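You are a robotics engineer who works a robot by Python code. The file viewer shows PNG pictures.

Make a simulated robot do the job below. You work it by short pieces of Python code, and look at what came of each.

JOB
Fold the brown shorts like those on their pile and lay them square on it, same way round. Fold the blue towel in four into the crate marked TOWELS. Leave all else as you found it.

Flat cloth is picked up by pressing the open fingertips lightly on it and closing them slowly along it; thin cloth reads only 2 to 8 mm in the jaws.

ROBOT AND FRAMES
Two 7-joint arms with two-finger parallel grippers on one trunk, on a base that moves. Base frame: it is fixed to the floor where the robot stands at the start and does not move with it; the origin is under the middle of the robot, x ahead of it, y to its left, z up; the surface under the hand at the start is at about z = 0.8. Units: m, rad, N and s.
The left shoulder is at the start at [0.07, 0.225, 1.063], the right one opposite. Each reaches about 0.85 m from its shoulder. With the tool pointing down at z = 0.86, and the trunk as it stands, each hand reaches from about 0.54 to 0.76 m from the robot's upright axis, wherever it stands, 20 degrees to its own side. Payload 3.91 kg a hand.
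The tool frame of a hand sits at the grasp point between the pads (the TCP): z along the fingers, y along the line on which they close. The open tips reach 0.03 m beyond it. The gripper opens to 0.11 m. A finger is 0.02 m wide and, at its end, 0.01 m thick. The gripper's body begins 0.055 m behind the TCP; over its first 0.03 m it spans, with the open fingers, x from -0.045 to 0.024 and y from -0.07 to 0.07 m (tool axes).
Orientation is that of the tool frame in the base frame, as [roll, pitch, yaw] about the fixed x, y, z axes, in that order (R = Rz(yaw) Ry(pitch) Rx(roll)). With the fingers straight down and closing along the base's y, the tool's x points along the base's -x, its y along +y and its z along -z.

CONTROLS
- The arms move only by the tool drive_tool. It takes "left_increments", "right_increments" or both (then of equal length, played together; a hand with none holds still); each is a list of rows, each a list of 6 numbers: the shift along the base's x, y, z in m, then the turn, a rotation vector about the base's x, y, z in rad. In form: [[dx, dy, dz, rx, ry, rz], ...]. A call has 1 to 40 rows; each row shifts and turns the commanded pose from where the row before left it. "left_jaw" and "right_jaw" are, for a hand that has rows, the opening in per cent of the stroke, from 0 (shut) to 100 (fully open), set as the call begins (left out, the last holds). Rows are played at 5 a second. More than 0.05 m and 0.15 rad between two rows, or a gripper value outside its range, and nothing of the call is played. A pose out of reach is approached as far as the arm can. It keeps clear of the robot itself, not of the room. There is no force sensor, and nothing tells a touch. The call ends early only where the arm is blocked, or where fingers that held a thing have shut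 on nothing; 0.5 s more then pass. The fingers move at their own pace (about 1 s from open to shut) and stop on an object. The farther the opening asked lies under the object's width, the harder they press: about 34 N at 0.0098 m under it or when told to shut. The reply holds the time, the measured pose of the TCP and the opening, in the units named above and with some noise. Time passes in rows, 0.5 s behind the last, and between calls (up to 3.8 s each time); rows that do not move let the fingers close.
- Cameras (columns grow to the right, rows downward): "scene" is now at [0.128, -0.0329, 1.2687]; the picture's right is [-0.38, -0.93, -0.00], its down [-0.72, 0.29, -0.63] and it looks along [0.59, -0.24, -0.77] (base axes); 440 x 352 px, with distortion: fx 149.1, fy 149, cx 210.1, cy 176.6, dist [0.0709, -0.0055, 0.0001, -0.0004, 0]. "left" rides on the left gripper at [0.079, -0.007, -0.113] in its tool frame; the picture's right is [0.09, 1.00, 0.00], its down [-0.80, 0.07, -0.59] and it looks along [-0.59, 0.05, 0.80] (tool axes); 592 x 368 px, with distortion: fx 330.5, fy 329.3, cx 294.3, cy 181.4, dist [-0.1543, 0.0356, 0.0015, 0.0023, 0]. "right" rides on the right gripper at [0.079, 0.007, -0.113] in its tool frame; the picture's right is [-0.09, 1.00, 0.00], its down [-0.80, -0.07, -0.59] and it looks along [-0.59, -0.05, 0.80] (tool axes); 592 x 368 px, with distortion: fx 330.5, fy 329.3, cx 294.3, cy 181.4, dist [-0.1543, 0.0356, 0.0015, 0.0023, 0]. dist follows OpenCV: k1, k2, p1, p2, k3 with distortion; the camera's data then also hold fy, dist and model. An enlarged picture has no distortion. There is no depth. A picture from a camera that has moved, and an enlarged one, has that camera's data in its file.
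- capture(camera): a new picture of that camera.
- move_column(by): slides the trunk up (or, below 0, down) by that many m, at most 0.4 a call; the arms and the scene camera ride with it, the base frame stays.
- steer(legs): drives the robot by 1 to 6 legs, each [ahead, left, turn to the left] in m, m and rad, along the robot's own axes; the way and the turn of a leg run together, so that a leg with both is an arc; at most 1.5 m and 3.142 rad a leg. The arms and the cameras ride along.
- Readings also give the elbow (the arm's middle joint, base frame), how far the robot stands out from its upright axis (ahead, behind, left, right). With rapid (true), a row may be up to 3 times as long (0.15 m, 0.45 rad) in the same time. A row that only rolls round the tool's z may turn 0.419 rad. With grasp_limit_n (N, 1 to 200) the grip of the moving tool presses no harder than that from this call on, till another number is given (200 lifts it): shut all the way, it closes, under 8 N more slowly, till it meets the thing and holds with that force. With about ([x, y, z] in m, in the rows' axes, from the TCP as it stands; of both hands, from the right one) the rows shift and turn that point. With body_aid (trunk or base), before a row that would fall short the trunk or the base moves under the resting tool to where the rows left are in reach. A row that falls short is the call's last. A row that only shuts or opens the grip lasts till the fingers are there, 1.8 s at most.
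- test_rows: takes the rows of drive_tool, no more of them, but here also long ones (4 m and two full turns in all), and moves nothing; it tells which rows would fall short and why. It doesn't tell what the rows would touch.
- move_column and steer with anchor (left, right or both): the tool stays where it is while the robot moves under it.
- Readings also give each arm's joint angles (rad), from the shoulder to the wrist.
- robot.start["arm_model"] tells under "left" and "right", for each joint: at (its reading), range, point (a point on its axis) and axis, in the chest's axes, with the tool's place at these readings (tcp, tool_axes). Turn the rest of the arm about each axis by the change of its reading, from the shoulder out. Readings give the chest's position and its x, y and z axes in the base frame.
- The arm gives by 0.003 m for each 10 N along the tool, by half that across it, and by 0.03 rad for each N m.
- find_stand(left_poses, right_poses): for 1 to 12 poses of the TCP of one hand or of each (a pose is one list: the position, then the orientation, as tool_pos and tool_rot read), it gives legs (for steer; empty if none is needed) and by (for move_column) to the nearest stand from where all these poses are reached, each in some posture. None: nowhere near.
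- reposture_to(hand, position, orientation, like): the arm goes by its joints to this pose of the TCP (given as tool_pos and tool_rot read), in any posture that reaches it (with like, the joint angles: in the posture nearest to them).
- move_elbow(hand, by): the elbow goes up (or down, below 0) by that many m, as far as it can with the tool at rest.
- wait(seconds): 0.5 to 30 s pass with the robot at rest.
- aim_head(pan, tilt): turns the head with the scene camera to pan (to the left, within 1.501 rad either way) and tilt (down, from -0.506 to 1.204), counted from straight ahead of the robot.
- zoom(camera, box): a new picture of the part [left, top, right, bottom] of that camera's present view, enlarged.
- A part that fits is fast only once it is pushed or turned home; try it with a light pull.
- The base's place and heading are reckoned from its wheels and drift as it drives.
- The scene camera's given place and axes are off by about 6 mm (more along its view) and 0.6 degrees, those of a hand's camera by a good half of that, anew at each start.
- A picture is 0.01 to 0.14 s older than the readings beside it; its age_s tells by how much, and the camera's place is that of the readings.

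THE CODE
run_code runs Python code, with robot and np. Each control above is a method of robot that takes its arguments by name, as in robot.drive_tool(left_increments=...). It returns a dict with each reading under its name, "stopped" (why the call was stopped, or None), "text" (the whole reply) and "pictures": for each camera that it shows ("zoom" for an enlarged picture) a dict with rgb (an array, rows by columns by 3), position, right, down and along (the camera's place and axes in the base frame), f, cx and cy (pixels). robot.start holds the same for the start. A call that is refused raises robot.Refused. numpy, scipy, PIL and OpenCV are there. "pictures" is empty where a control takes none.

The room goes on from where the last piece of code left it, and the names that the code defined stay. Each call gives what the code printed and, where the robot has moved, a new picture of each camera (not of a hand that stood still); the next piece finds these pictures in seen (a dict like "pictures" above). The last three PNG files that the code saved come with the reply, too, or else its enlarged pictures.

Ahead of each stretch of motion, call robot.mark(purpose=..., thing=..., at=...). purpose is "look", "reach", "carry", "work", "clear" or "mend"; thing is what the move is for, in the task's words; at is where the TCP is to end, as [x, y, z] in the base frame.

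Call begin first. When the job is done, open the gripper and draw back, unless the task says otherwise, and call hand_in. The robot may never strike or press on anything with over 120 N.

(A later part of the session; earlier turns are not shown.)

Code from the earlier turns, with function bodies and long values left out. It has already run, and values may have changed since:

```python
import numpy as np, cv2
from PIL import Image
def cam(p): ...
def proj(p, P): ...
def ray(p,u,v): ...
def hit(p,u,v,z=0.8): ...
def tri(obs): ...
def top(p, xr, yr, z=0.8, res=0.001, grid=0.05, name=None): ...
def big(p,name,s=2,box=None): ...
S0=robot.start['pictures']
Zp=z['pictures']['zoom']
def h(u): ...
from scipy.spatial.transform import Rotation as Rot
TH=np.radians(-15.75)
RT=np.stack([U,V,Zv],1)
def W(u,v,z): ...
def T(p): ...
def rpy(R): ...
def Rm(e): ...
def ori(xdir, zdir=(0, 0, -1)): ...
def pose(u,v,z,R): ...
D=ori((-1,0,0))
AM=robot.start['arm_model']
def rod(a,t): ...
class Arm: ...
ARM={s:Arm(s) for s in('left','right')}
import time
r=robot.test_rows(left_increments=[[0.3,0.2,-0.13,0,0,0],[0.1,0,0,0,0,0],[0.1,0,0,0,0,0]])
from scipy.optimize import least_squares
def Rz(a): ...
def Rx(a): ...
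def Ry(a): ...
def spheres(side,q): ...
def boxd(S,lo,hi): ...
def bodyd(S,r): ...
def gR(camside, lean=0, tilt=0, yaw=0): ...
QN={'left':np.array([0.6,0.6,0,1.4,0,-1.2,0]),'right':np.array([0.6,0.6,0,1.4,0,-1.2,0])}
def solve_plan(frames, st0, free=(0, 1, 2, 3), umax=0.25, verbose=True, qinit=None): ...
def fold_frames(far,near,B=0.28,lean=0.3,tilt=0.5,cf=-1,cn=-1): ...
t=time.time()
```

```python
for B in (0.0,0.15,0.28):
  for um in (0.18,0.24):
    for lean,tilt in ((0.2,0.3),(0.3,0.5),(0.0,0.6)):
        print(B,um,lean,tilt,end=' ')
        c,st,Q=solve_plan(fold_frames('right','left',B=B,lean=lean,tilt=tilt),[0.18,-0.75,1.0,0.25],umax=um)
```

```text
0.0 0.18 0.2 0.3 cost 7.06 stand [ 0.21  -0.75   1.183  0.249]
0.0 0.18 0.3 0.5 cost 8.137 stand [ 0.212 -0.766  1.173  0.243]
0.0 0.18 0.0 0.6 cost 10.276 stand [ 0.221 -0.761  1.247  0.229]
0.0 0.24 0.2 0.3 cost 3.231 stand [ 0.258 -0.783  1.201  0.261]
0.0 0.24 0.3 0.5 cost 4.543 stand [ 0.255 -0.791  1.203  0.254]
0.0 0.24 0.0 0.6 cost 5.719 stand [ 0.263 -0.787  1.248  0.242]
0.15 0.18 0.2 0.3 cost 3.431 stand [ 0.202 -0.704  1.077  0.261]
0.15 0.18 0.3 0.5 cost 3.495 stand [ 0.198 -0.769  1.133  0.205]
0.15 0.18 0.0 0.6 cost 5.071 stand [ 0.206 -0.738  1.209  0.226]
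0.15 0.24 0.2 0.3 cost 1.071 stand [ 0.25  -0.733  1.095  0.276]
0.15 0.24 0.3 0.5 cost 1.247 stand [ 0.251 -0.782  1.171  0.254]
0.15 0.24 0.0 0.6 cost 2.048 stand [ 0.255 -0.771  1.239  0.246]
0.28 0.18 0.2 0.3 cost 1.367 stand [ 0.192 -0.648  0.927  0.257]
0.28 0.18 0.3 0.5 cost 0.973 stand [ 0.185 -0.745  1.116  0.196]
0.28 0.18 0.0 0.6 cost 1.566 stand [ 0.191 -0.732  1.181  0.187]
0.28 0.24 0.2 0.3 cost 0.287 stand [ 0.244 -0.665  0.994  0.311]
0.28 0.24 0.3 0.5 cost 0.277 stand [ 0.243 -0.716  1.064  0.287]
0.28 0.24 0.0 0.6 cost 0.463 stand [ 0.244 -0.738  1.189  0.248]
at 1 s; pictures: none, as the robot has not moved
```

```python
p=S0['scene']
for uv in ((164.5,265),(141.5,269)): print('foot',T(hit(p,*uv,z=0.0)).round(3))
def hit_u(p,a,b,u):
    d=T(ray(p,a,b)); o=T(p['position']); return o+d*(u-o[0])/d[0]
big(p,'za.png',6,box=[350,190,440,260])
for uv in ((388,221),(406,218),(420,214)):
    print(uv,[hit_u(p,*uv,u).round(3) for u in (0.35,0.37,0.39)])
for uv in ((181,291),(208,272),(233,279),(167,312)):
    print('base',[hit(p,*uv,z=z).round(3) for z in (0.1,0.2,0.3)])
for uv in ((155,90),(775,275)): print(T(hit(Zp,h(uv[0]),h(uv[1]))).round(3))
```

```text
foot [0.376 0.31  0.   ]
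foot [0.373 0.468 0.   ]
(388, 221) [array([ 0.35 , -0.843,  0.566]), array([ 0.37 , -0.921,  0.501]), array([ 0.39 , -0.998,  0.437])]
(406, 218) [array([ 0.35 , -0.9  ,  0.588]), array([ 0.37 , -0.983,  0.526]), array([ 0.39 , -1.066,  0.464])]
(420, 214) [array([ 0.35 , -0.919,  0.626]), array([ 0.37 , -1.004,  0.567]), array([ 0.39 , -1.088,  0.508])]
base [array([0.248, 0.11 , 0.1  ]), array([0.238, 0.098, 0.2  ]), array([0.228, 0.085, 0.3  ])]
base [array([ 0.272, -0.076,  0.1  ]), array([ 0.26 , -0.072,  0.2  ]), array([ 0.248, -0.069,  0.3  ])]
base [array([ 0.18, -0.21,  0.1 ]), array([ 0.175, -0.195,  0.2  ]), array([ 0.171, -0.18 ,  0.3  ])]
base [array([0.192, 0.204, 0.1  ]), array([0.186, 0.184, 0.2  ]), array([0.181, 0.164, 0.3  ])]
[ 1.038 -1.394  0.8  ]
[ 0.516 -1.406  0.8  ]
at 1 s; pictures: za.png
```

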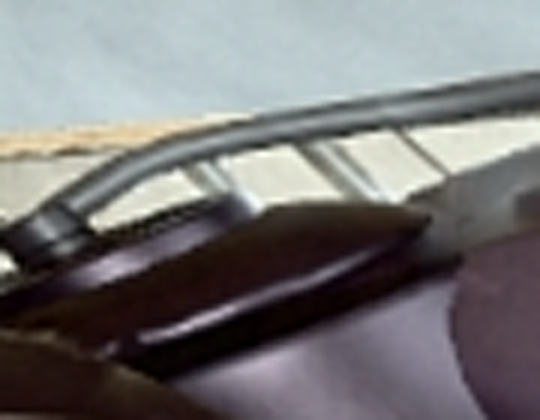

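```python
for dl in (45,60):
  for u0 in (0.2,0.25,0.3,0.35,0.4,0.45):
    d=np.radians(dl); c=np.array([u0,-0.2,0])
    pl=c+Rz(d)@np.array([0.25,0.76,1.1]); pr=c+Rz(d)@np.array([0.25,-0.76,1.1])
    R=RT@Rz(d)@gR(-1)
    r=robot.find_stand(left_poses=[pose(*pl,R)],right_poses=[pose(*pr,R)])
    if r['legs']:
        L=np.sum(r['legs'],0); print(dl,u0,r['by'],T([L[0],L[1],0]).round(3),round(np.degrees(L[2]-TH)),r['legs'])
    else: print(dl,u0,r['legs'])
```

```text
45 0.2 0.2 [ 0.257 -0.083  0.   ] 31 [[0.225, -0.15, 0.0], [0.0, 0.0, 0.262]]
45 0.25 0.2 [ 0.278 -0.155  0.   ] 46 [[0.225, -0.225, 0.0], [0.0, 0.0, 0.524]]
45 0.3 0.2 [ 0.278 -0.155  0.   ] 31 [[0.225, -0.225, 0.0], [0.0, 0.0, 0.262]]
45 0.35 0.2 [ 0.298 -0.228  0.   ] 31 [[0.225, -0.3, 0.0], [0.0, 0.0, 0.262]]
45 0.4 None
45 0.45 None
60 0.2 0.2 [ 0.257 -0.083  0.   ] 46 [[0.225, -0.15, 0.0], [0.0, 0.0, 0.524]]
60 0.25 0.2 [ 0.257 -0.083  0.   ] 46 [[0.225, -0.15, 0.0], [0.0, 0.0, 0.524]]
60 0.3 0.2 [ 0.278 -0.155  0.   ] 46 [[0.225, -0.225, 0.0], [0.0, 0.0, 0.524]]
60 0.35 None
60 0.4 None
60 0.45 None
at 1 s; pictures: scene
```

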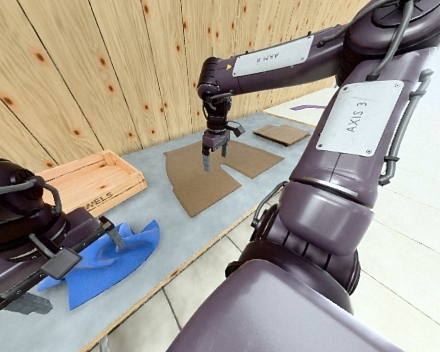

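```python
LAST=r0=robot.start
def brief(r):
    global LAST
    LAST=r
    print('t',r['time'],'stopped',r['stopped'])
    for s in('left','right'):
        print(s,'T',T(r[s+'_tool_pos']).round(4),'open',r[s+'_opening'],'q',r[s+'_joint angles'])
    b=r['robot x, y, heading']; print('base',T([b[0],b[1],0]).round(3)[:2],'delta',round(np.degrees(b[2]-TH),1),'chest z',r['chest position'][2])
    ex=[k for k in r if k not in r0 ]
    for k in ex: print(k,':',r[k])
def leg_to(u,v,delta,frm=None):
    b=LAST['robot x, y, heading'] if frm is None else frm
    d=Rz(-b[2])@(W(u,v,0)-np.array([b[0],b[1],0])); a=np.radians(delta)+TH-b[2]
    return d[:2],a
def lst(a): return [float(x) for x in a]
robot.mark(purpose='reach',thing='brown shorts',at=[0.31,-1.155,1.256])
brief(robot.move_column(by=0.29))
d,a=leg_to(0.12,-0.66,15.75); print(d,a)
r=robot.steer(legs=[[float(d[0]),float(d[1]),0.0]]); brief(r)
```

```text
t 5.5 stopped None
left T [0.3705 0.0701 1.2554] open 0.1099 q [2.733, 0.028, -2.204, 1.936, -0.564, 0.894, -2.707]
right T [ 0.4941 -0.367   1.2551] open 0.1099 q [0.054, 2.34, -0.18, 1.838, -1.227, 0.707, 1.873]
base [-0.001 -0.002] delta 15.6 chest z 1.3573
[-0.06062356 -0.66631589] 0.002
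t 10.6 stopped None
left T [ 0.494  -0.5858  1.2556] open 0.1099 q [2.735, 0.028, -2.204, 1.937, -0.564, 0.894, -2.707]
right T [ 0.6203 -1.0226  1.2552] open 0.1099 q [0.054, 2.34, -0.182, 1.838, -1.229, 0.709, 1.871]
base [ 0.124 -0.655] delta 15.9 chest z 1.3573
at 11 s; pictures: scene, right, left
```

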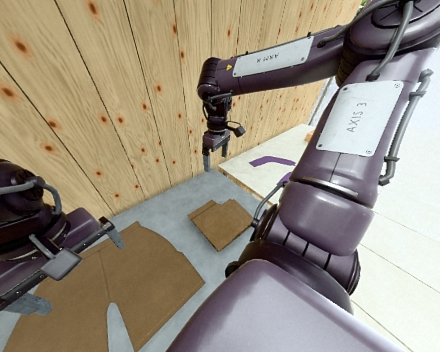

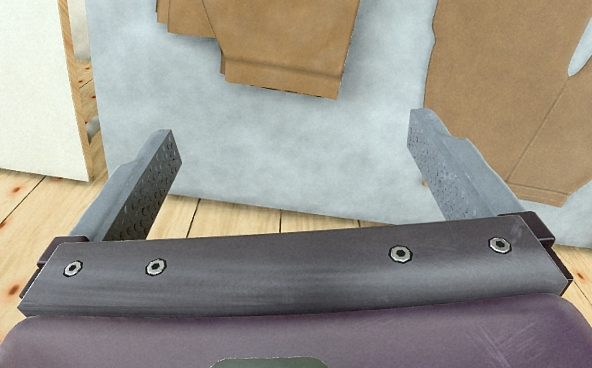

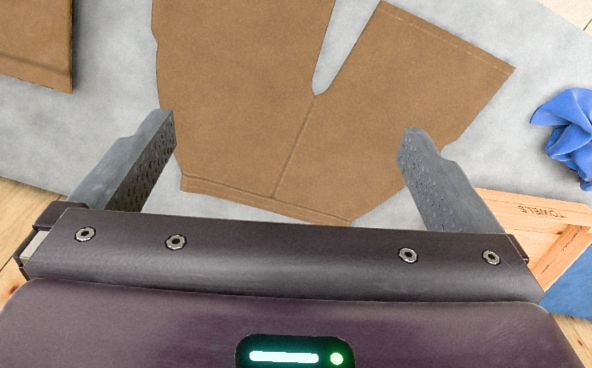

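```python
def tcam(p):
    q=dict(p)
    for k in('position','right','down','along'): q[k]=RT.T@np.asarray(p[k])
    return q
def ttop(p,ur,vr,**k): return top(tcam(p),ur,vr,**k)
S2=seen
z=robot.zoom(camera='scene',box=[178,190,262,257]); Zp2=z['pictures']['zoom']; big(Zp2,'za.png',2)
z=robot.zoom(camera='right',box=[140,0,380,130]); Zr2=z['pictures']['zoom']; big(Zr2,'zb.png',2)
a=ttop(Zp2,(0.4,0.85),(-1.35,-0.88),z=0.83)
b=ttop(Zr2,(0.4,0.85),(-1.35,-0.88),z=0.83)
Image.fromarray(np.hstack([a,b])).save('zc.png')
```

```text
at 11 s; pictures: za.png, zb.png, zc.png
```

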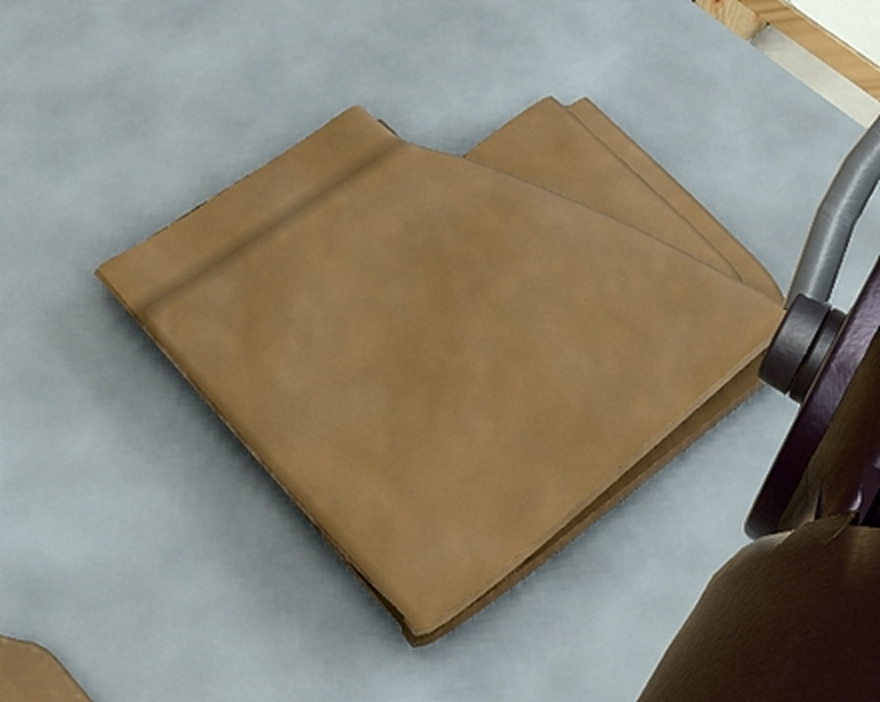

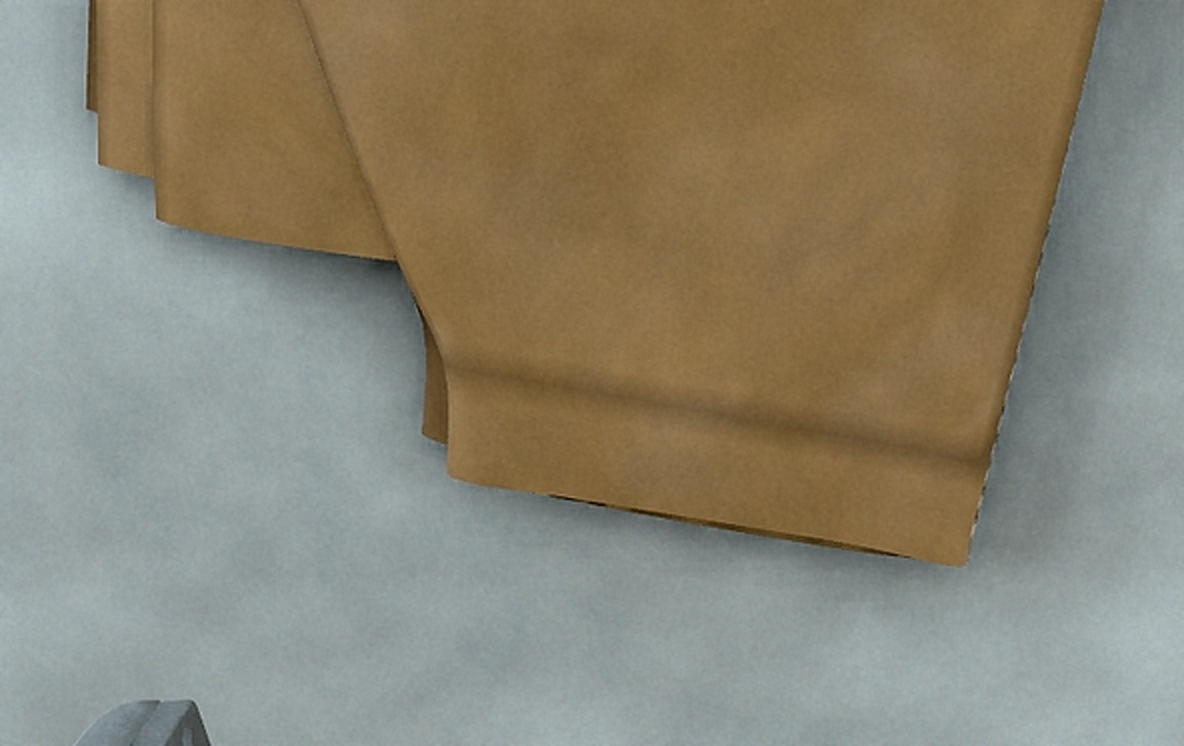

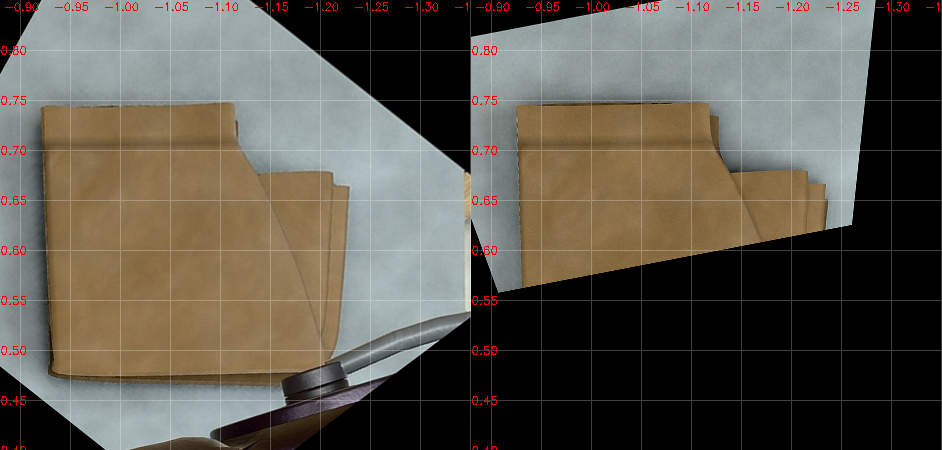

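```python
def triT(obs):
    X,e=tri(obs); return T(X).round(4),np.round(e,4)
print('pile far-left',triT([(Zp2,h(95),h(272)),(Zr2,h(966),h(566)),(S2['left'],72,93)]))
print('pile far-right',triT([(Zp2,h(358),h(106)),(Zr2,h(448),h(476))]))
print('pile hem',triT([(Zp2,h(552),h(97)),(Zr2,h(157),h(218))]))
print('pile hem2',triT([(Zp2,h(585),h(97)),(Zr2,h(99),h(165))]))
a=ttop(S2['left'],(0.3,1.0),(-0.9,-0.12),z=0.803,name='za.png')
z=robot.zoom(camera='scene',box=[0,200,220,352]); Zs2=z['pictures']['zoom']
a=ttop(Zs2,(0.3,1.0),(-0.9,-0.12),z=0.803,name='zb.png')
```

```text
pile far-left (array([ 0.7477, -0.9229,  0.8265]), array([0.0023, 0.0016, 0.0038]))
pile far-right (array([ 0.751 , -1.1182,  0.8212]), array([0.0007, 0.0007]))
pile hem (array([ 0.682 , -1.2195,  0.8199]), array([0.0004, 0.0004]))
pile hem2 (array([ 0.6701, -1.2379,  0.8175]), array([0.0009, 0.0009]))
at 11 s; pictures: za.png, zb.png
```

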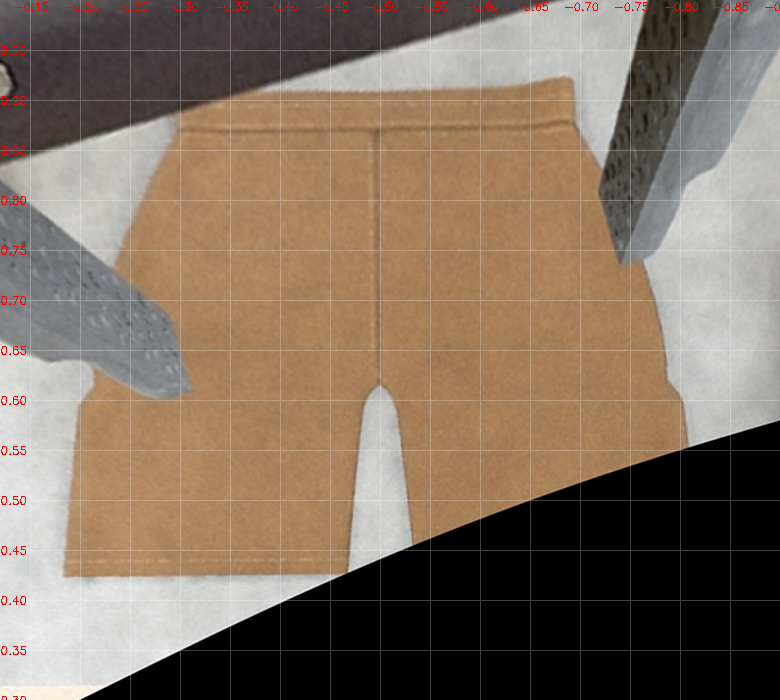

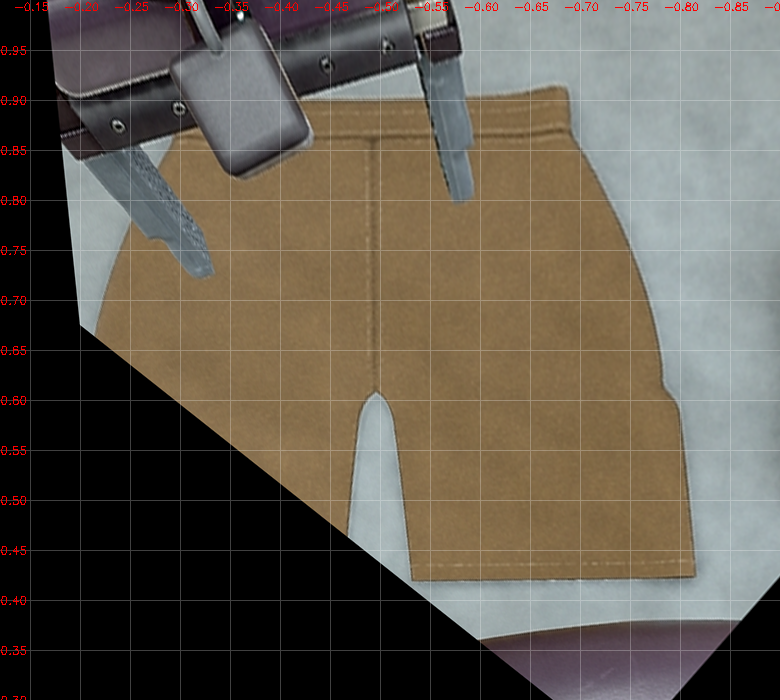

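```python
def fold_frames2(B=0.26,lean0=0.0,lean1=0.15,tilt=0.55,cf=-1,cn=-1,vc=-0.498):
    far,near='right','left'
    return [(0,{far:((0.882,vc+0.18,0.83),gR(cf,lean0)),near:((0.46,vc+0.297,0.83),gR(cn))}),
            (0,{far:((0.882,vc+B/2,0.91),gR(cf,lean0,tilt/2)),near:((0.46,vc+B/2+0.02,1.0),gR(cn,0,tilt/2))}),
            (-B,{far:((0.882,vc-0.17,0.84),gR(cf,lean1,tilt)),near:((0.46,vc-0.285,0.84),gR(cn,0,tilt))})]
for lean0 in (0,0.15):
  for cf,cn in ((-1,-1),):
    c,st,Q=solve_plan(fold_frames2(B=0.28,lean0=lean0,lean1=lean0,cf=cf,cn=cn),[0.22,-0.68,1.0,0.29],free=(0,1,2),umax=0.23,verbose=2)
```

```text
cost 0.807 stand [ 0.24  -0.664  1.11   0.29 ]
   (0, 'left', 0.0, array([ 0.63, -0.06, -0.59,  0.79, -0.97, -1.21,  0.36]), np.float64(0.038))
   (0, 'right', 0.0019, array([ 0.76,  0.25,  0.26,  0.44, -0.01, -1.23,  0.76]), np.float64(0.11))
   0.272
   (1, 'left', 0.0004, array([ 0.37,  0.07, -1.07,  1.8 ,  0.25, -1.91, -0.31]), np.float64(0.032))
   (1, 'right', 0.0, array([ 0.46,  0.12,  0.69,  1.15, -0.5 , -1.47,  0.93]), np.float64(0.068))
   0.126
   (2, 'left', 0.0016, array([ 0.44, -0.08, -1.78,  1.38,  0.06, -1.71,  0.55]), np.float64(-0.001))
   (2, 'right', 0.0, array([ 0.33,  0.25,  0.77,  0.94, -0.92, -0.97,  1.17]), np.float64(0.091))
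   0.06
cost 0.574 stand [ 0.237 -0.675  1.077  0.29 ]
   (0, 'left', 0.0, array([ 0.6 , -0.05, -0.51,  0.81, -0.9 , -1.26,  0.26]), np.float64(0.038))
   (0, 'right', 0.0013, array([ 0.75,  0.23,  0.05,  0.47, -0.06, -1.14,  0.94]), np.float64(0.104))
   0.253
   (1, 'left', 0.0004, array([ 0.35,  0.08, -1.  ,  1.8 ,  0.2 , -1.91, -0.29]), np.float64(0.034))
   (1, 'right', 0.0002, array([ 0.48,  0.57, -0.05,  1.03, -1.07, -0.91,  2.  ]), np.float64(0.147))
   0.226
   (2, 'left', 0.0012, array([ 0.45, -0.05, -1.75,  1.4 ,  0.06, -1.7 ,  0.55]), np.float64(0.005))
   (2, 'right', 0.0002, array([ 0.26,  0.74, -0.27,  1.06, -0.72, -0.32,  2.03]), np.float64(0.172))
   0.18
at 11 s; pictures: none, as the robot has not moved
```

```python
def arc_to(u,v,delta):
    d,a=leg_to(u,v,delta)
    if abs(a)>1e-4:
        M=np.array([[np.sin(a)/a,-(1-np.cos(a))/a],[(1-np.cos(a))/a,np.sin(a)/a]]); d=np.linalg.solve(M,d)
    return [float(d[0]),float(d[1]),float(a)]
L=arc_to(0.232,-0.675,60); print(L)
robot.mark(purpose='reach',thing='brown shorts',at=lst(W(0.84,-0.594,1.255)))
r=robot.steer(legs=[L]); brief(r)
r=robot.aim_head(pan=-0.55,tilt=1.1); brief(r)
```

```text
[0.07463827546469631, -0.08476614417255592, 0.7693081940074907]
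t 13.2 stopped None
left T [ 0.4578 -0.3764  1.2561] open 0.1099 q [2.735, 0.03, -2.203, 1.939, -0.564, 0.892, -2.705]
right T [ 0.8444 -0.6153  1.2564] open 0.1099 q [0.056, 2.342, -0.182, 1.838, -1.229, 0.709, 1.873]
base [ 0.231 -0.678] delta 58.1 chest z 1.3574
t 14.4 stopped None
left T [ 0.4587 -0.3754  1.2556] open 0.1099 q [2.735, 0.028, -2.203, 1.937, -0.564, 0.892, -2.705]
right T [ 0.8454 -0.6141  1.2559] open 0.1099 q [0.056, 2.342, -0.182, 1.838, -1.229, 0.709, 1.873]
base [ 0.232 -0.678] delta 58.3 chest z 1.3574
at 14 s; pictures: scene, right, left
```

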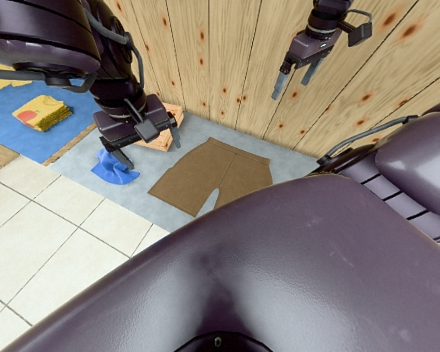

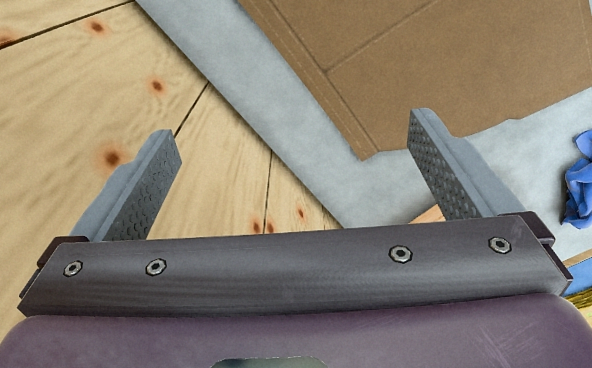

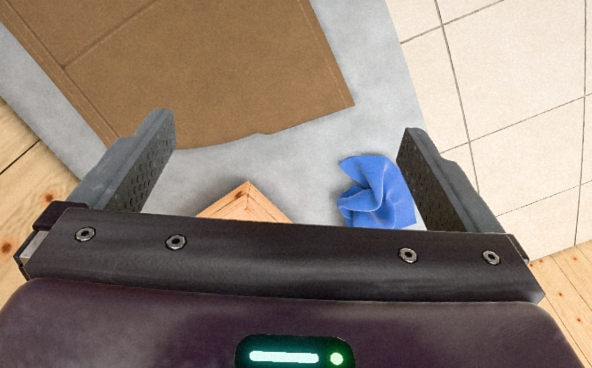

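```python
S3={k:robot.capture(camera=k)['pictures'][k] for k in('scene','left','right')}
z=robot.zoom(camera='scene',box=[135,115,290,240]); Zs3=z['pictures']['zoom']
ttop(S3['left'],(0.25,1.08),(-0.85,0.15),z=0.803,res=0.001,name='za.png')
ttop(S3['right'],(0.25,1.08),(-0.85,0.15),z=0.803,res=0.001,name='zb.png')
ttop(Zs3,(0.25,1.08),(-0.85,0.15),z=0.803,res=0.001,name='zc.png')
```

```text
at 14 s; pictures: za.png, zb.png, zc.png
```

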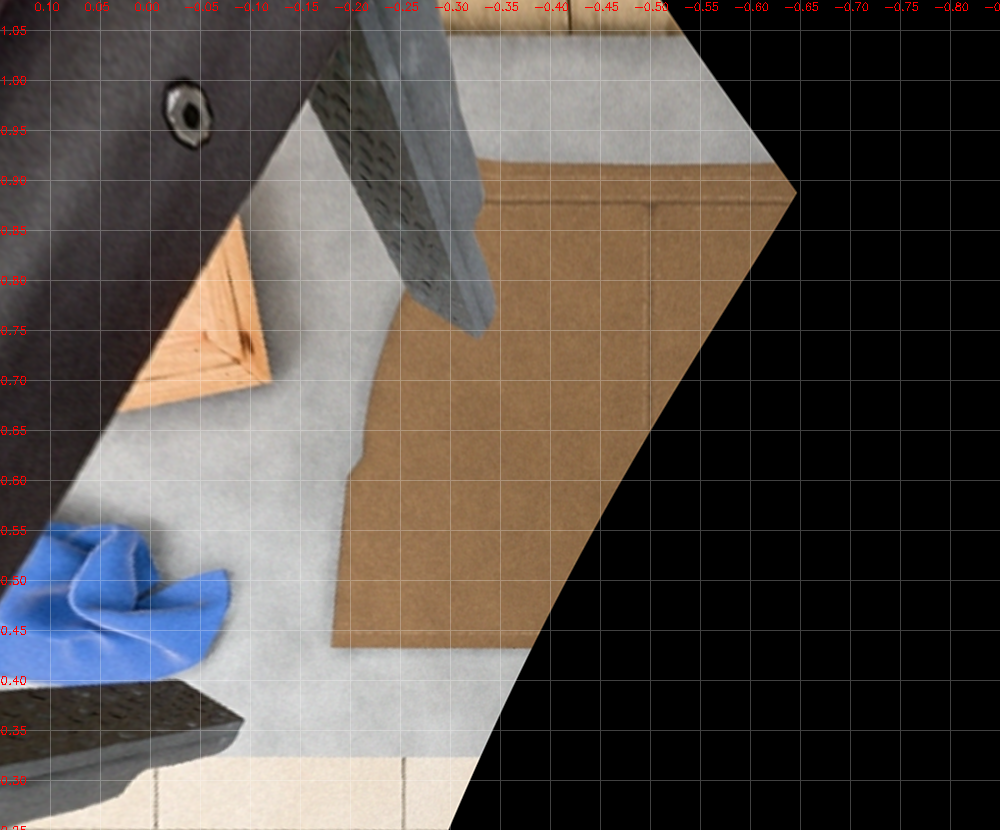

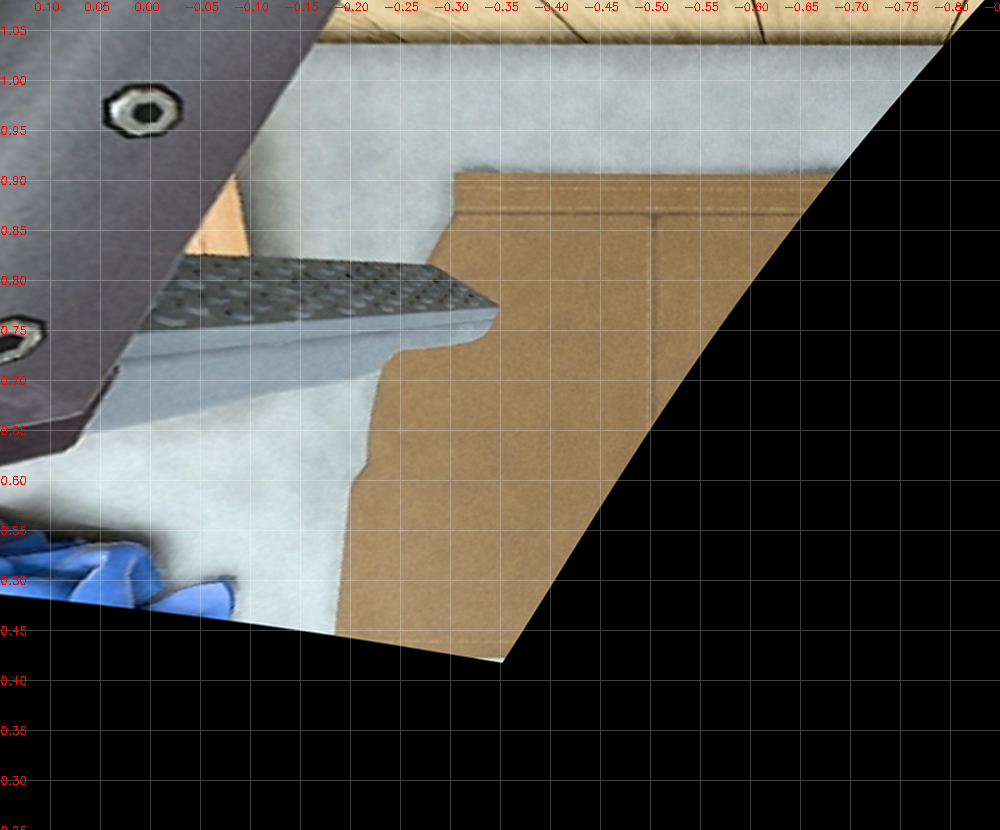

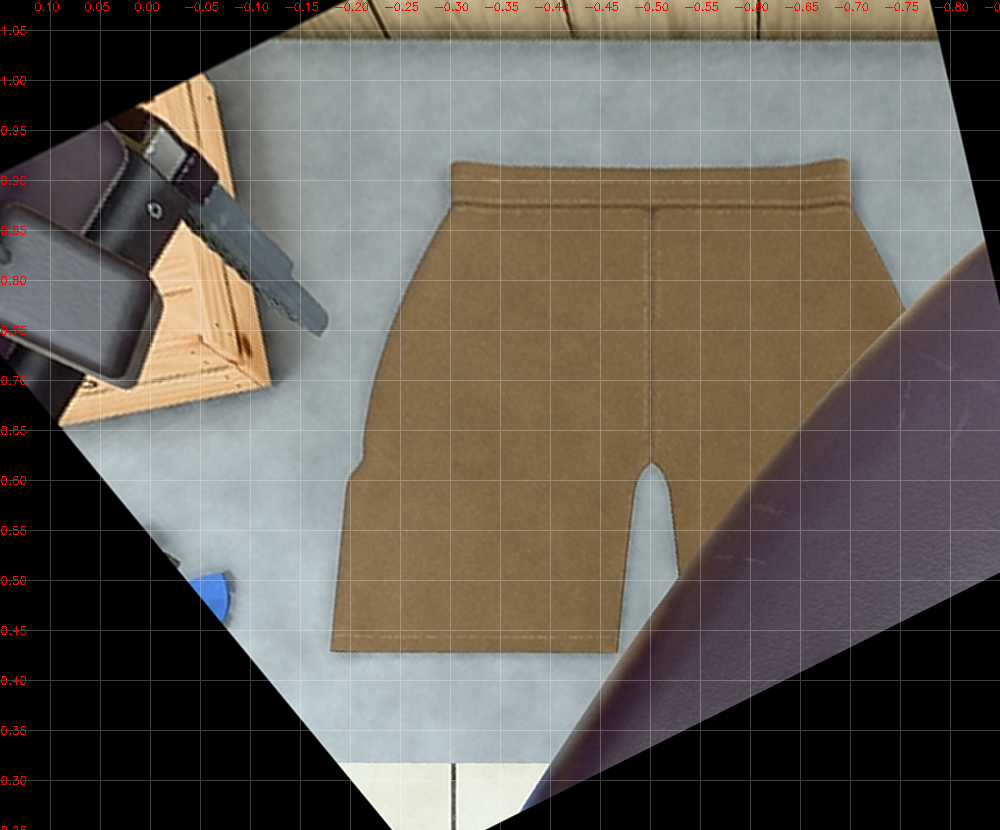

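```python
def stand():
    b=LAST['robot x, y, heading']; c=T(LAST['chest position'])
    return [c[0]-0.003*np.cos(b[2]-TH),c[1]-0.003*np.sin(b[2]-TH),b[2]-TH,c[2]-1.067]
def stand():
    b=LAST['robot x, y, heading']; c=T(LAST['chest position'])
    return [c[0],c[1],b[2]-TH,c[2]-1.067]
fr=[(0,{'right':((0.878,-0.318,0.90),gR(-1,0.12)),'left':((0.462,-0.20,0.90),gR(-1))}),
    (0,{'right':((0.878,-0.318,0.83),gR(-1,0.12)),'left':((0.462,-0.20,0.83),gR(-1))})]+fold_frames2(B=0.28,lean0=0.12,lean1=0.12,tilt=0.5,vc=-0.49)[1:]
c,st,Q=solve_plan(fr,stand(),free=(),verbose=2)
for j,s in ((1,'right'),(0,'left')):
    p,R=fr[0][1][s]
    robot.mark(purpose='reach',thing='brown shorts',at=lst(W(*p)))
    try:
        r=robot.reposture_to(hand=s,position=lst(W(*p)),orientation=lst(rpy(RT@R)),like=lst(Q[j,0])); brief(r)
    except robot.Refused as e:
        print(s,'refused',e); break
```

```text
cost 0.712 stand [ 0.238 -0.675  1.017  0.29 ]
   (0, 'left', 0.0009, array([ 0.53, -0.11, -0.16,  1.03, -1.27, -1.59,  0.45]), np.float64(0.023))
   (0, 'right', 0.0, array([ 0.73,  0.14,  0.08,  0.72,  0.22, -1.38,  0.65]), np.float64(0.088))
   0.252
   (1, 'left', 0.0, array([ 0.53, -0.01, -0.43,  0.91, -0.9 , -1.31,  0.24]), np.float64(0.039))
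   (1, 'right', 0.0051, array([ 0.84,  0.17,  0.03,  0.35, -0.01, -1.11,  0.89]), np.float64(0.102))
   0.25
   (2, 'left', 0.0004, array([ 0.28,  0.09, -0.87,  1.84,  0.08, -1.92, -0.24]), np.float64(0.037))
   (2, 'right', 0.0, array([ 0.51,  0.23,  0.3 ,  1.03, -0.64, -1.28,  1.31]), np.float64(0.088))
   0.191
   (3, 'left', 0.0006, array([ 0.42,  0.02, -1.66,  1.45,  0.07, -1.69,  0.52]), np.float64(0.019))
   (3, 'right', 0.0, array([ 0.35,  0.3 ,  0.33,  0.95, -0.73, -0.82,  1.34]), np.float64(0.096))
   0.088
t 19.8 stopped None
left T [ 0.4587 -0.375   1.2555] open 0.1099 q [2.737, 0.028, -2.199, 1.939, -0.565, 0.892, -2.702]
right T [ 0.8787 -0.3178  0.9008] open 0.1099 q [0.721, 0.136, 0.077, 0.74, 0.229, -1.386, 0.644]
base [ 0.232 -0.678] delta 58.3 chest z 1.3576
t 27.1 stopped None
left T [ 0.462  -0.2005  0.8997] open 0.1099 q [0.503, -0.122, -0.147, 1.066, -1.255, -1.607, 0.421]
right T [ 0.8783 -0.3183  0.9003] open 0.1099 q [0.716, 0.136, 0.077, 0.75, 0.23, -1.389, 0.642]
base [ 0.232 -0.678] delta 58.3 chest z 1.3569
at 27 s; pictures: scene, right, left
```

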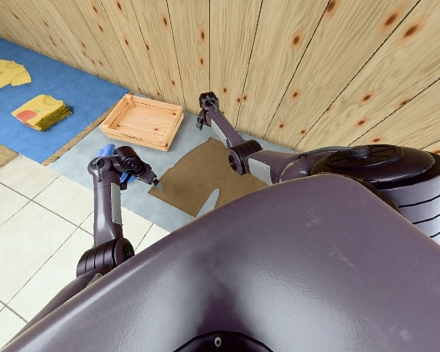

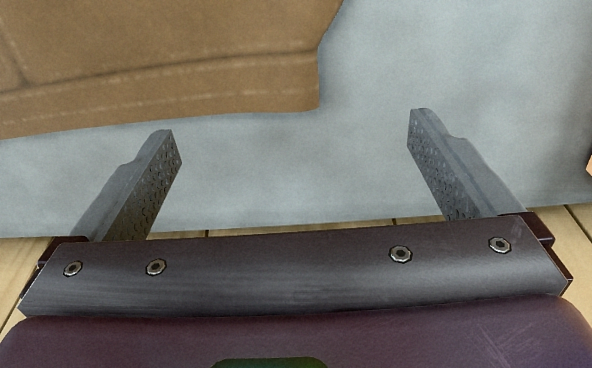

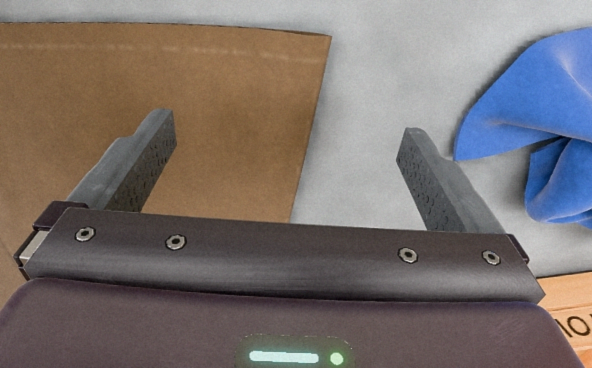

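```python
S4=seen
print('hem corner',triT([(S4['left'],331.5,36),(S3['left'],355.5,105)]))
print('waist corner',triT([(S4['right'],319,109),(S3['right'],362,161)]))
print('towel corner',triT([(S4['left'],454,160.5),(S3['left'],338.5,161)]))
a=ttop(S4['left'],(0.38,0.58),(-0.32,-0.1),z=0.803,res=0.0005,grid=0.02)
b=ttop(S4['right'],(0.78,0.98),(-0.44,-0.22),z=0.806,res=0.0005,grid=0.02)
Image.fromarray(np.hstack([a,b])).save('za.png')
from scipy.spatial.transform import Slerp
from scipy.interpolate import CubicSpline, PchipInterpolator
CMD={}
def sync(s=None):
    for k in ([s] if s else ('left','right')):
        CMD[k]=(T(LAST[k+'_tool_pos']),RT.T@Rm(LAST[k+'_tool_rot']))
def rows_from(s,poses):
    p,R=CMD[s]; out=[]
    for p2,R2 in poses:
        p2=np.asarray(p2,float)
        out.append(lst(np.r_[RT@(p2-p),RT@Rot.from_matrix(R2@R.T).as_rotvec()])); p,R=p2,R2
    return out
def path(s,way,n,ease=True,knots=None):
    # smooth path from the commanded pose through the waypoints, n rows
    P=np.array([CMD[s][0]]+[np.asarray(w[0],float) for w in way]); Rs=[CMD[s][1]]+[w[1] for w in way]
    if knots is None:
        d=np.linalg.norm(np.diff(P,axis=0),axis=1)+0.15*np.array([Rot.from_matrix(Rs[i+1]@Rs[i].T).magnitude() for i in range(len(way))])+1e-6
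        t=np.r_[0,np.cumsum(d)]; t/=t[-1]
    else: t=np.array(knots,float)
    x=np.arange(1,n+1)/n
    if ease: x=0.5*x+0.5*(0.5-0.5*np.cos(np.pi*x))
    x=np.clip(x,0,1)
    f=PchipInterpolator(t,P); sl=Slerp(t,Rot.from_matrix(Rs))
    return [(f(a),sl(a).as_matrix()) for a in x]
def test(**P):
    r=robot.test_rows(**{s+'_increments':rows_from(s,P[s]) for s in P}); print('TEST:',r['text']); return r
def drive(P,jaw=None,show=True,**kw):
    a={s+'_increments':rows_from(s,P[s]) for s in P}
    for s,w in (jaw or {}).items(): a[s+'_jaw']=float(np.clip(w/0.11*100,0,100))
    r=robot.drive_tool(**a,**kw)
    for s in P: CMD[s]=(np.asarray(P[s][-1][0],float),P[s][-1][1])
    global LAST
    LAST=r
    if show: brief(r)
    for s in P:
        e=T(r[s+'_tool_pos'])-CMD[s][0]; er=Rot.from_matrix(RT.T@Rm(r[s+'_tool_rot'])@CMD[s][1].T).as_rotvec()
        print('  err',s,(e*1000).round(1),er.round(3),'open',r[s+'_opening'])
    return r
CMD['right']=(np.array(fr[0][1]['right'][0]),fr[0][1]['right'][1]); CMD['left']=(np.array(fr[0][1]['left'][0]),fr[0][1]['left'][1])
PL=path('left',[fr[1][1]['left']],4)+[fr[2][1]['left']]
PR=path('right',[fr[1][1]['right']],4)+[fr[2][1]['right']]
sh=np.array([0,0.28,0])
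PL.append((np.array(fr[3][1]['left'][0])+sh,fr[3][1]['left'][1])); PR.append((np.array(fr[3][1]['right'][0])+sh,fr[3][1]['right'][1]))
r=test(left=PL,right=PR)
```

```text
hem corner (array([ 0.4292, -0.1796,  0.7991]), array([0.0032, 0.0032]))
waist corner (array([ 0.907 , -0.3034,  0.8034]), array([0.0007, 0.0007]))
towel corner (array([ 0.5078, -0.074 ,  0.7992]), array([0.0026, 0.0026]))
TEST: left hand would fall short: row 5, 6 (row 5: the arm would meet the robot's body; short by 0.118 m and 0.14 rad; another posture of the arm reaches the last pose; with body_aid the robot looks for a place from which the rows are in reach)
at 27 s; pictures: scene, za.png
```

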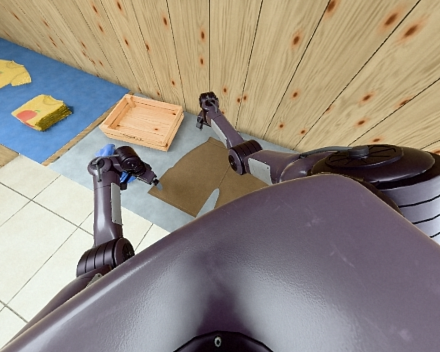

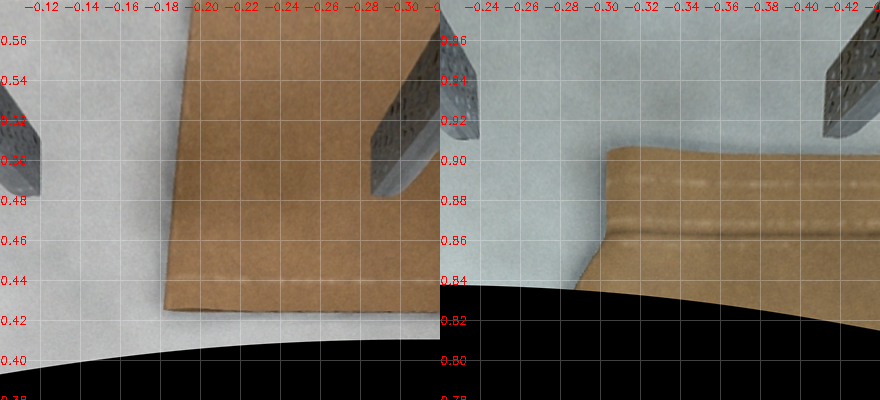

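```python
g=((0.46,-0.20,0.83),gR(-1))
def tl(way,n=10):
    sv=dict(CMD); P=[g]; CMD['left']=(np.array(g[0]),g[1]); 
    for w in way:
        Pp=path('left',[w],n,ease=False); P+=Pp; CMD['left']=(np.array(w[0]),w[1])
    CMD.update(sv); return test(left=P)
for z,v,tilt in ((1.0,-0.33,0.25),(0.95,-0.33,0.25),(0.95,-0.33,0.0),(0.95,-0.33,0.5),(0.93,-0.33,0.5)):
    print(z,v,tilt)
    tl([((0.46,v,z),gR(-1,0,tilt)),((0.46,-0.495,0.84),gR(-1,0,0.5))])
```

```text
1.0 -0.33 0.25
TEST: left hand would fall short: row 6, 7, 8, 9, 10, 11, 12, 13, 14, 15, 16 (row 6: the arm would meet the robot's body; short by 0.011 m and 0.017 rad; another posture of the arm reaches the last pose; with body_aid the robot looks for a place from which the rows are in reach)
0.95 -0.33 0.25
TEST: left hand would fall short: row 8, 9, 10, 11, 12, 13 (row 8: the arm would meet the robot's body; short by 0.009 m and 0.017 rad; another posture of the arm reaches the last pose; with body_aid the robot looks for a place from which the rows are in reach)
0.95 -0.33 0.0
TEST: left hand would fall short: row 6, 7, 8, 9, 10, 11, 12, 13, 14, 15 (row 6: the arm would meet the robot's body; short by 0.009 m and 0.0 rad; another posture of the arm reaches the last pose; with body_aid the robot looks for a place from which the rows are in reach)
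0.95 -0.33 0.5
TEST: every row is in reach
0.93 -0.33 0.5
TEST: every row is in reach
at 27 s; pictures: scene
```

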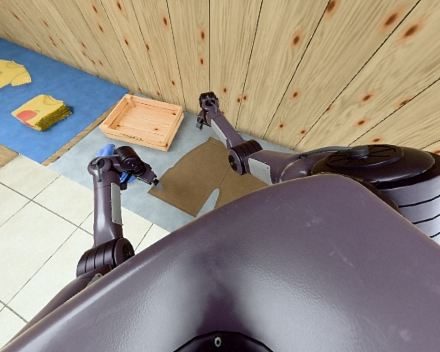

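```python
robot.mark(purpose='reach',thing='brown shorts',at=lst(W(0.457,-0.199,0.83)))
r=drive({'left':path('left',[((0.457,-0.199,0.831),gR(-1))],7),'right':path('right',[((0.878,-0.318,0.832),gR(-1,0.12))],7)},jaw={'left':0.05,'right':0.05})
```

```text
t 29.0 stopped None
left T [ 0.4574 -0.1987  0.8325] open 0.0505 q [0.536, 0.017, -0.44, 0.925, -0.979, -1.286, 0.325]
right T [ 0.8795 -0.3163  0.8333] open 0.0496 q [0.991, 0.173, 0.003, 0.08, 0.003, -0.997, 0.869]
base [ 0.232 -0.678] delta 58.3 chest z 1.357
left joints allow a turn about the tool's z of : [4.887, -2.443]
right joints allow a turn about the tool's z of : [2.269, -4.014]
  err left [0.4 0.3 1.5] [-0.004 -0.002  0.002] open 0.0505
  err right [1.5 1.7 1.3] [-0.002 -0.002  0.001] open 0.0496
at 29 s; pictures: scene, right, left
```

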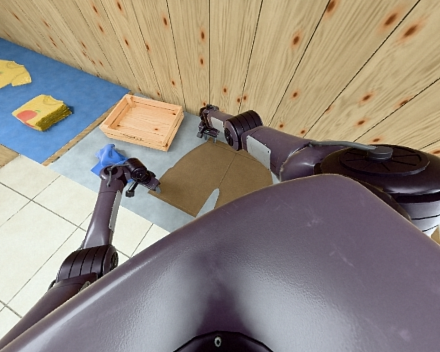

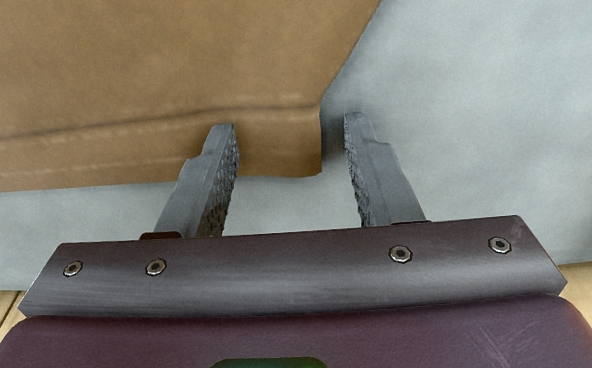

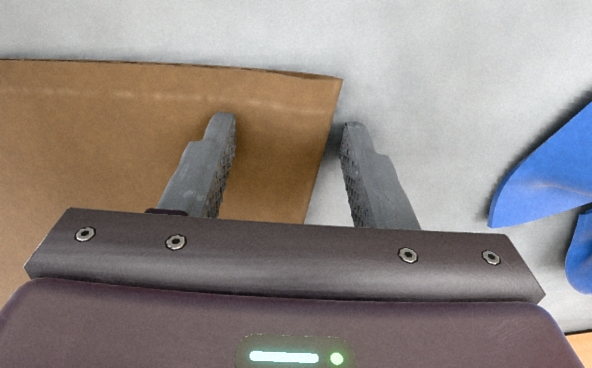

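```python
S5=seen
robot.mark(purpose='reach',thing='brown shorts',at=lst(W(0.457,-0.199,0.829)))
r=drive({'left':path('left',[((0.457,-0.199,0.829),gR(-1))],2),'right':path('right',[((0.8765,-0.318,0.8295),gR(-1,0.18))],2)})
za=robot.zoom(camera='left',box=[190,50,400,180])['pictures']['zoom']; zb=robot.zoom(camera='right',box=[190,60,400,190])['pictures']['zoom']
```

```text
t 29.8 stopped None
left T [ 0.4573 -0.1987  0.832 ] open 0.0505 q [0.539, 0.017, -0.442, 0.918, -0.974, -1.279, 0.321]
right T [ 0.8783 -0.3164  0.8333] open 0.0496 q [0.819, 0.164, -0.026, 0.379, 0.03, -1.089, 0.895]
base [ 0.232 -0.678] delta 58.3 chest z 1.3573
left joints allow a turn about the tool's z of : [4.887, -2.443]
right joints allow a turn about the tool's z of : [2.443, -4.363]
  err left [0.3 0.3 3. ] [-0.006 -0.004  0.002] open 0.0505
  err right [1.8 1.6 3.8] [-0.002 -0.     0.   ] open 0.0496
at 30 s; pictures: scene, right, 084_zoom.png, 085_zoom.png
```

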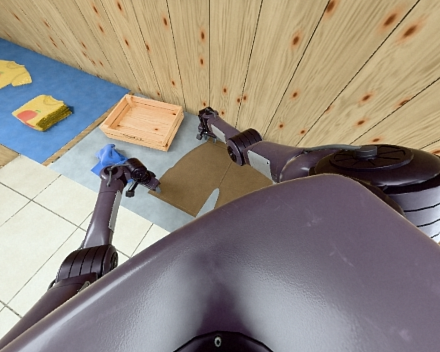

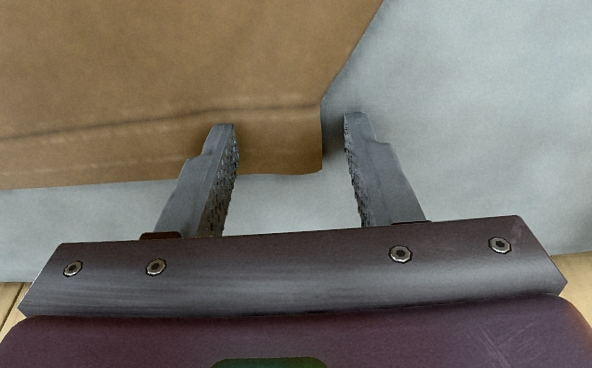

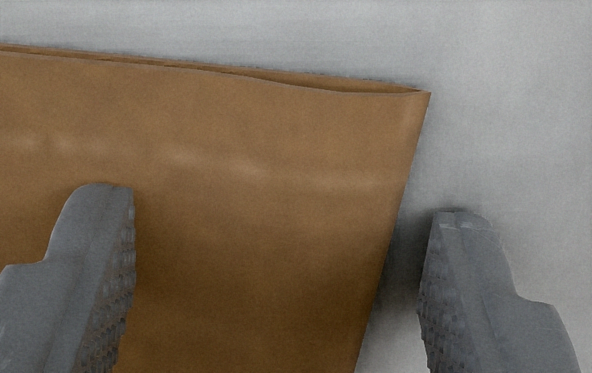

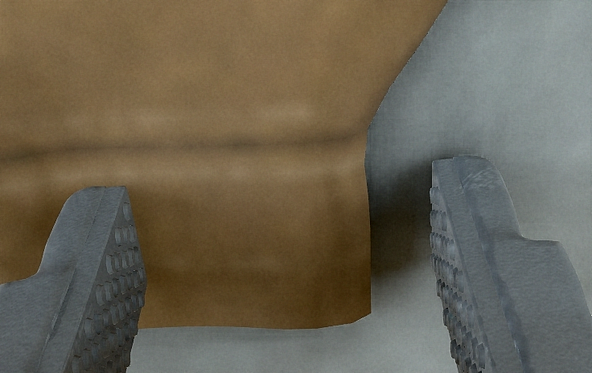

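```python
robot.mark(purpose='reach',thing='brown shorts',at=lst(W(0.457,-0.199,0.83)))
PL=[((0.457,-0.199,0.830),gR(-1))]*8; PR=[((0.8765,-0.318,0.831),gR(-1,0.18))]*8
r=drive({'left':PL,'right':PR},jaw={'left':0,'right':0},grasp_limit_n=7)
za=robot.zoom(camera='left',box=[170,30,420,200])['pictures']['zoom']; zb=robot.zoom(camera='right',box=[170,40,420,210])['pictures']['zoom']
```

```text
t 33.0 stopped None
left T [ 0.4579 -0.1992  0.8327] open 0.0136 q [0.538, 0.017, -0.443, 0.922, -0.976, -1.279, 0.318]
right T [ 0.8773 -0.317   0.8339] open 0.0125 q [0.798, 0.164, -0.021, 0.415, 0.03, -1.103, 0.892]
base [ 0.232 -0.678] delta 58.3 chest z 1.3572
left joints allow a turn about the tool's z of : [4.887, -2.443]
right joints allow a turn about the tool's z of : [2.443, -4.363]
  err left [ 0.9 -0.2  2.7] [-0.004 -0.007 -0.003] open 0.0136
  err right [0.8 1.  2.9] [ 0.002 -0.001 -0.   ] open 0.0125
at 33 s; pictures: scene, right, left, 088_zoom.png, 089_zoom.png
```

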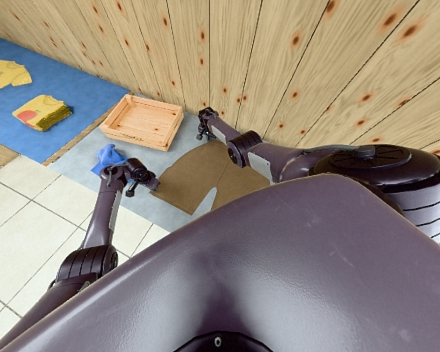

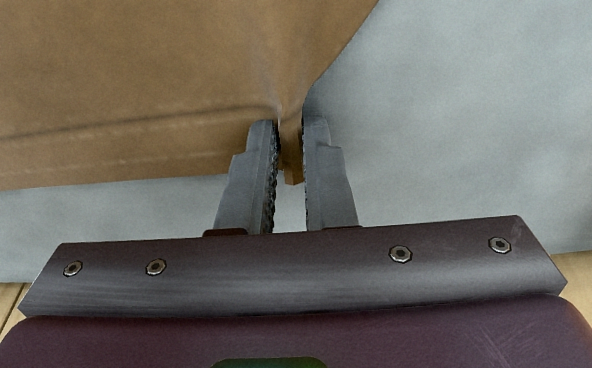

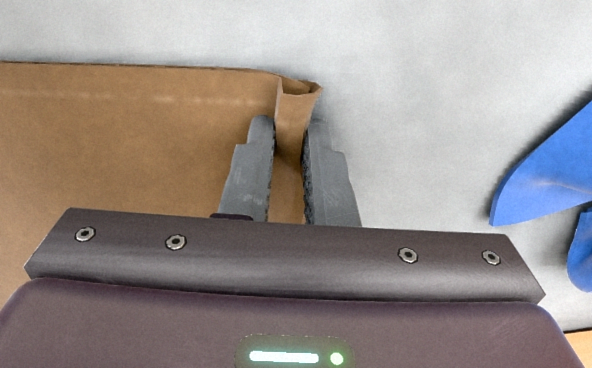

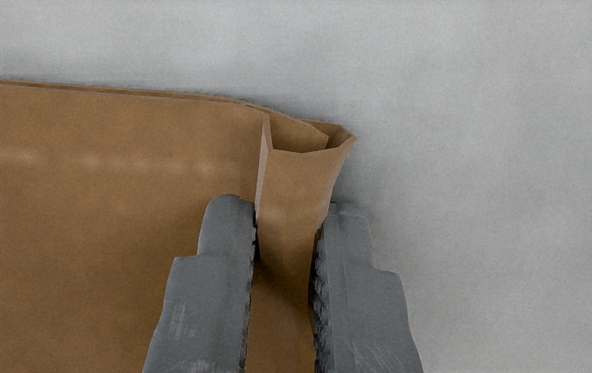

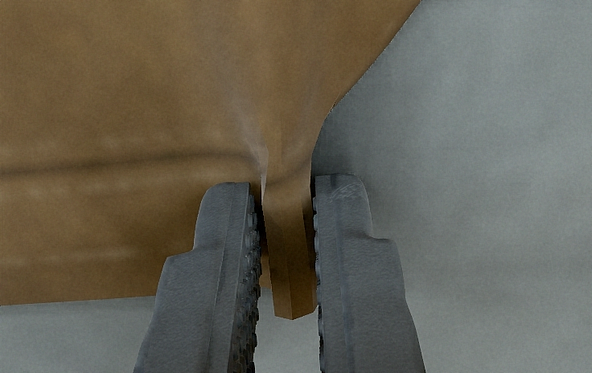

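```python
PL=[((0.457,-0.199,0.831),gR(-1))]*4; PR=[((0.8765,-0.318,0.832),gR(-1,0.18))]*4
r=drive({'left':PL,'right':PR},jaw={'left':0,'right':0},grasp_limit_n=30)
z=robot.zoom(camera='scene',box=[135,115,290,240])['pictures']['zoom']
ttop(z,(0.3,1.0),(-0.85,-0.1),z=0.803,res=0.001,name='zc.png')
za=robot.zoom(camera='left',box=[170,30,420,200])['pictures']['zoom']; zb=robot.zoom(camera='right',box=[170,40,420,210])['pictures']['zoom']
Image.fromarray(np.hstack([za['rgb'],zb['rgb']])).save('za.png')
```

```text
t 34.7 stopped None
left T [ 0.4582 -0.1989  0.8347] open 0.0035 q [0.541, 0.014, -0.442, 0.923, -0.979, -1.288, 0.321]
right T [ 0.8775 -0.3165  0.8348] open 0.0084 q [0.799, 0.164, -0.026, 0.415, 0.033, -1.101, 0.892]
base [ 0.232 -0.678] delta 58.3 chest z 1.3573
left joints allow a turn about the tool's z of : [4.887, -2.443]
right joints allow a turn about the tool's z of : [2.618, -4.363]
  err left [1.2 0.1 3.7] [ 0.    -0.002 -0.003] open 0.0035
  err right [1.  1.5 2.8] [-0.001 -0.005  0.001] open 0.0084
at 35 s; pictures: scene, left, zc.png, za.png
```

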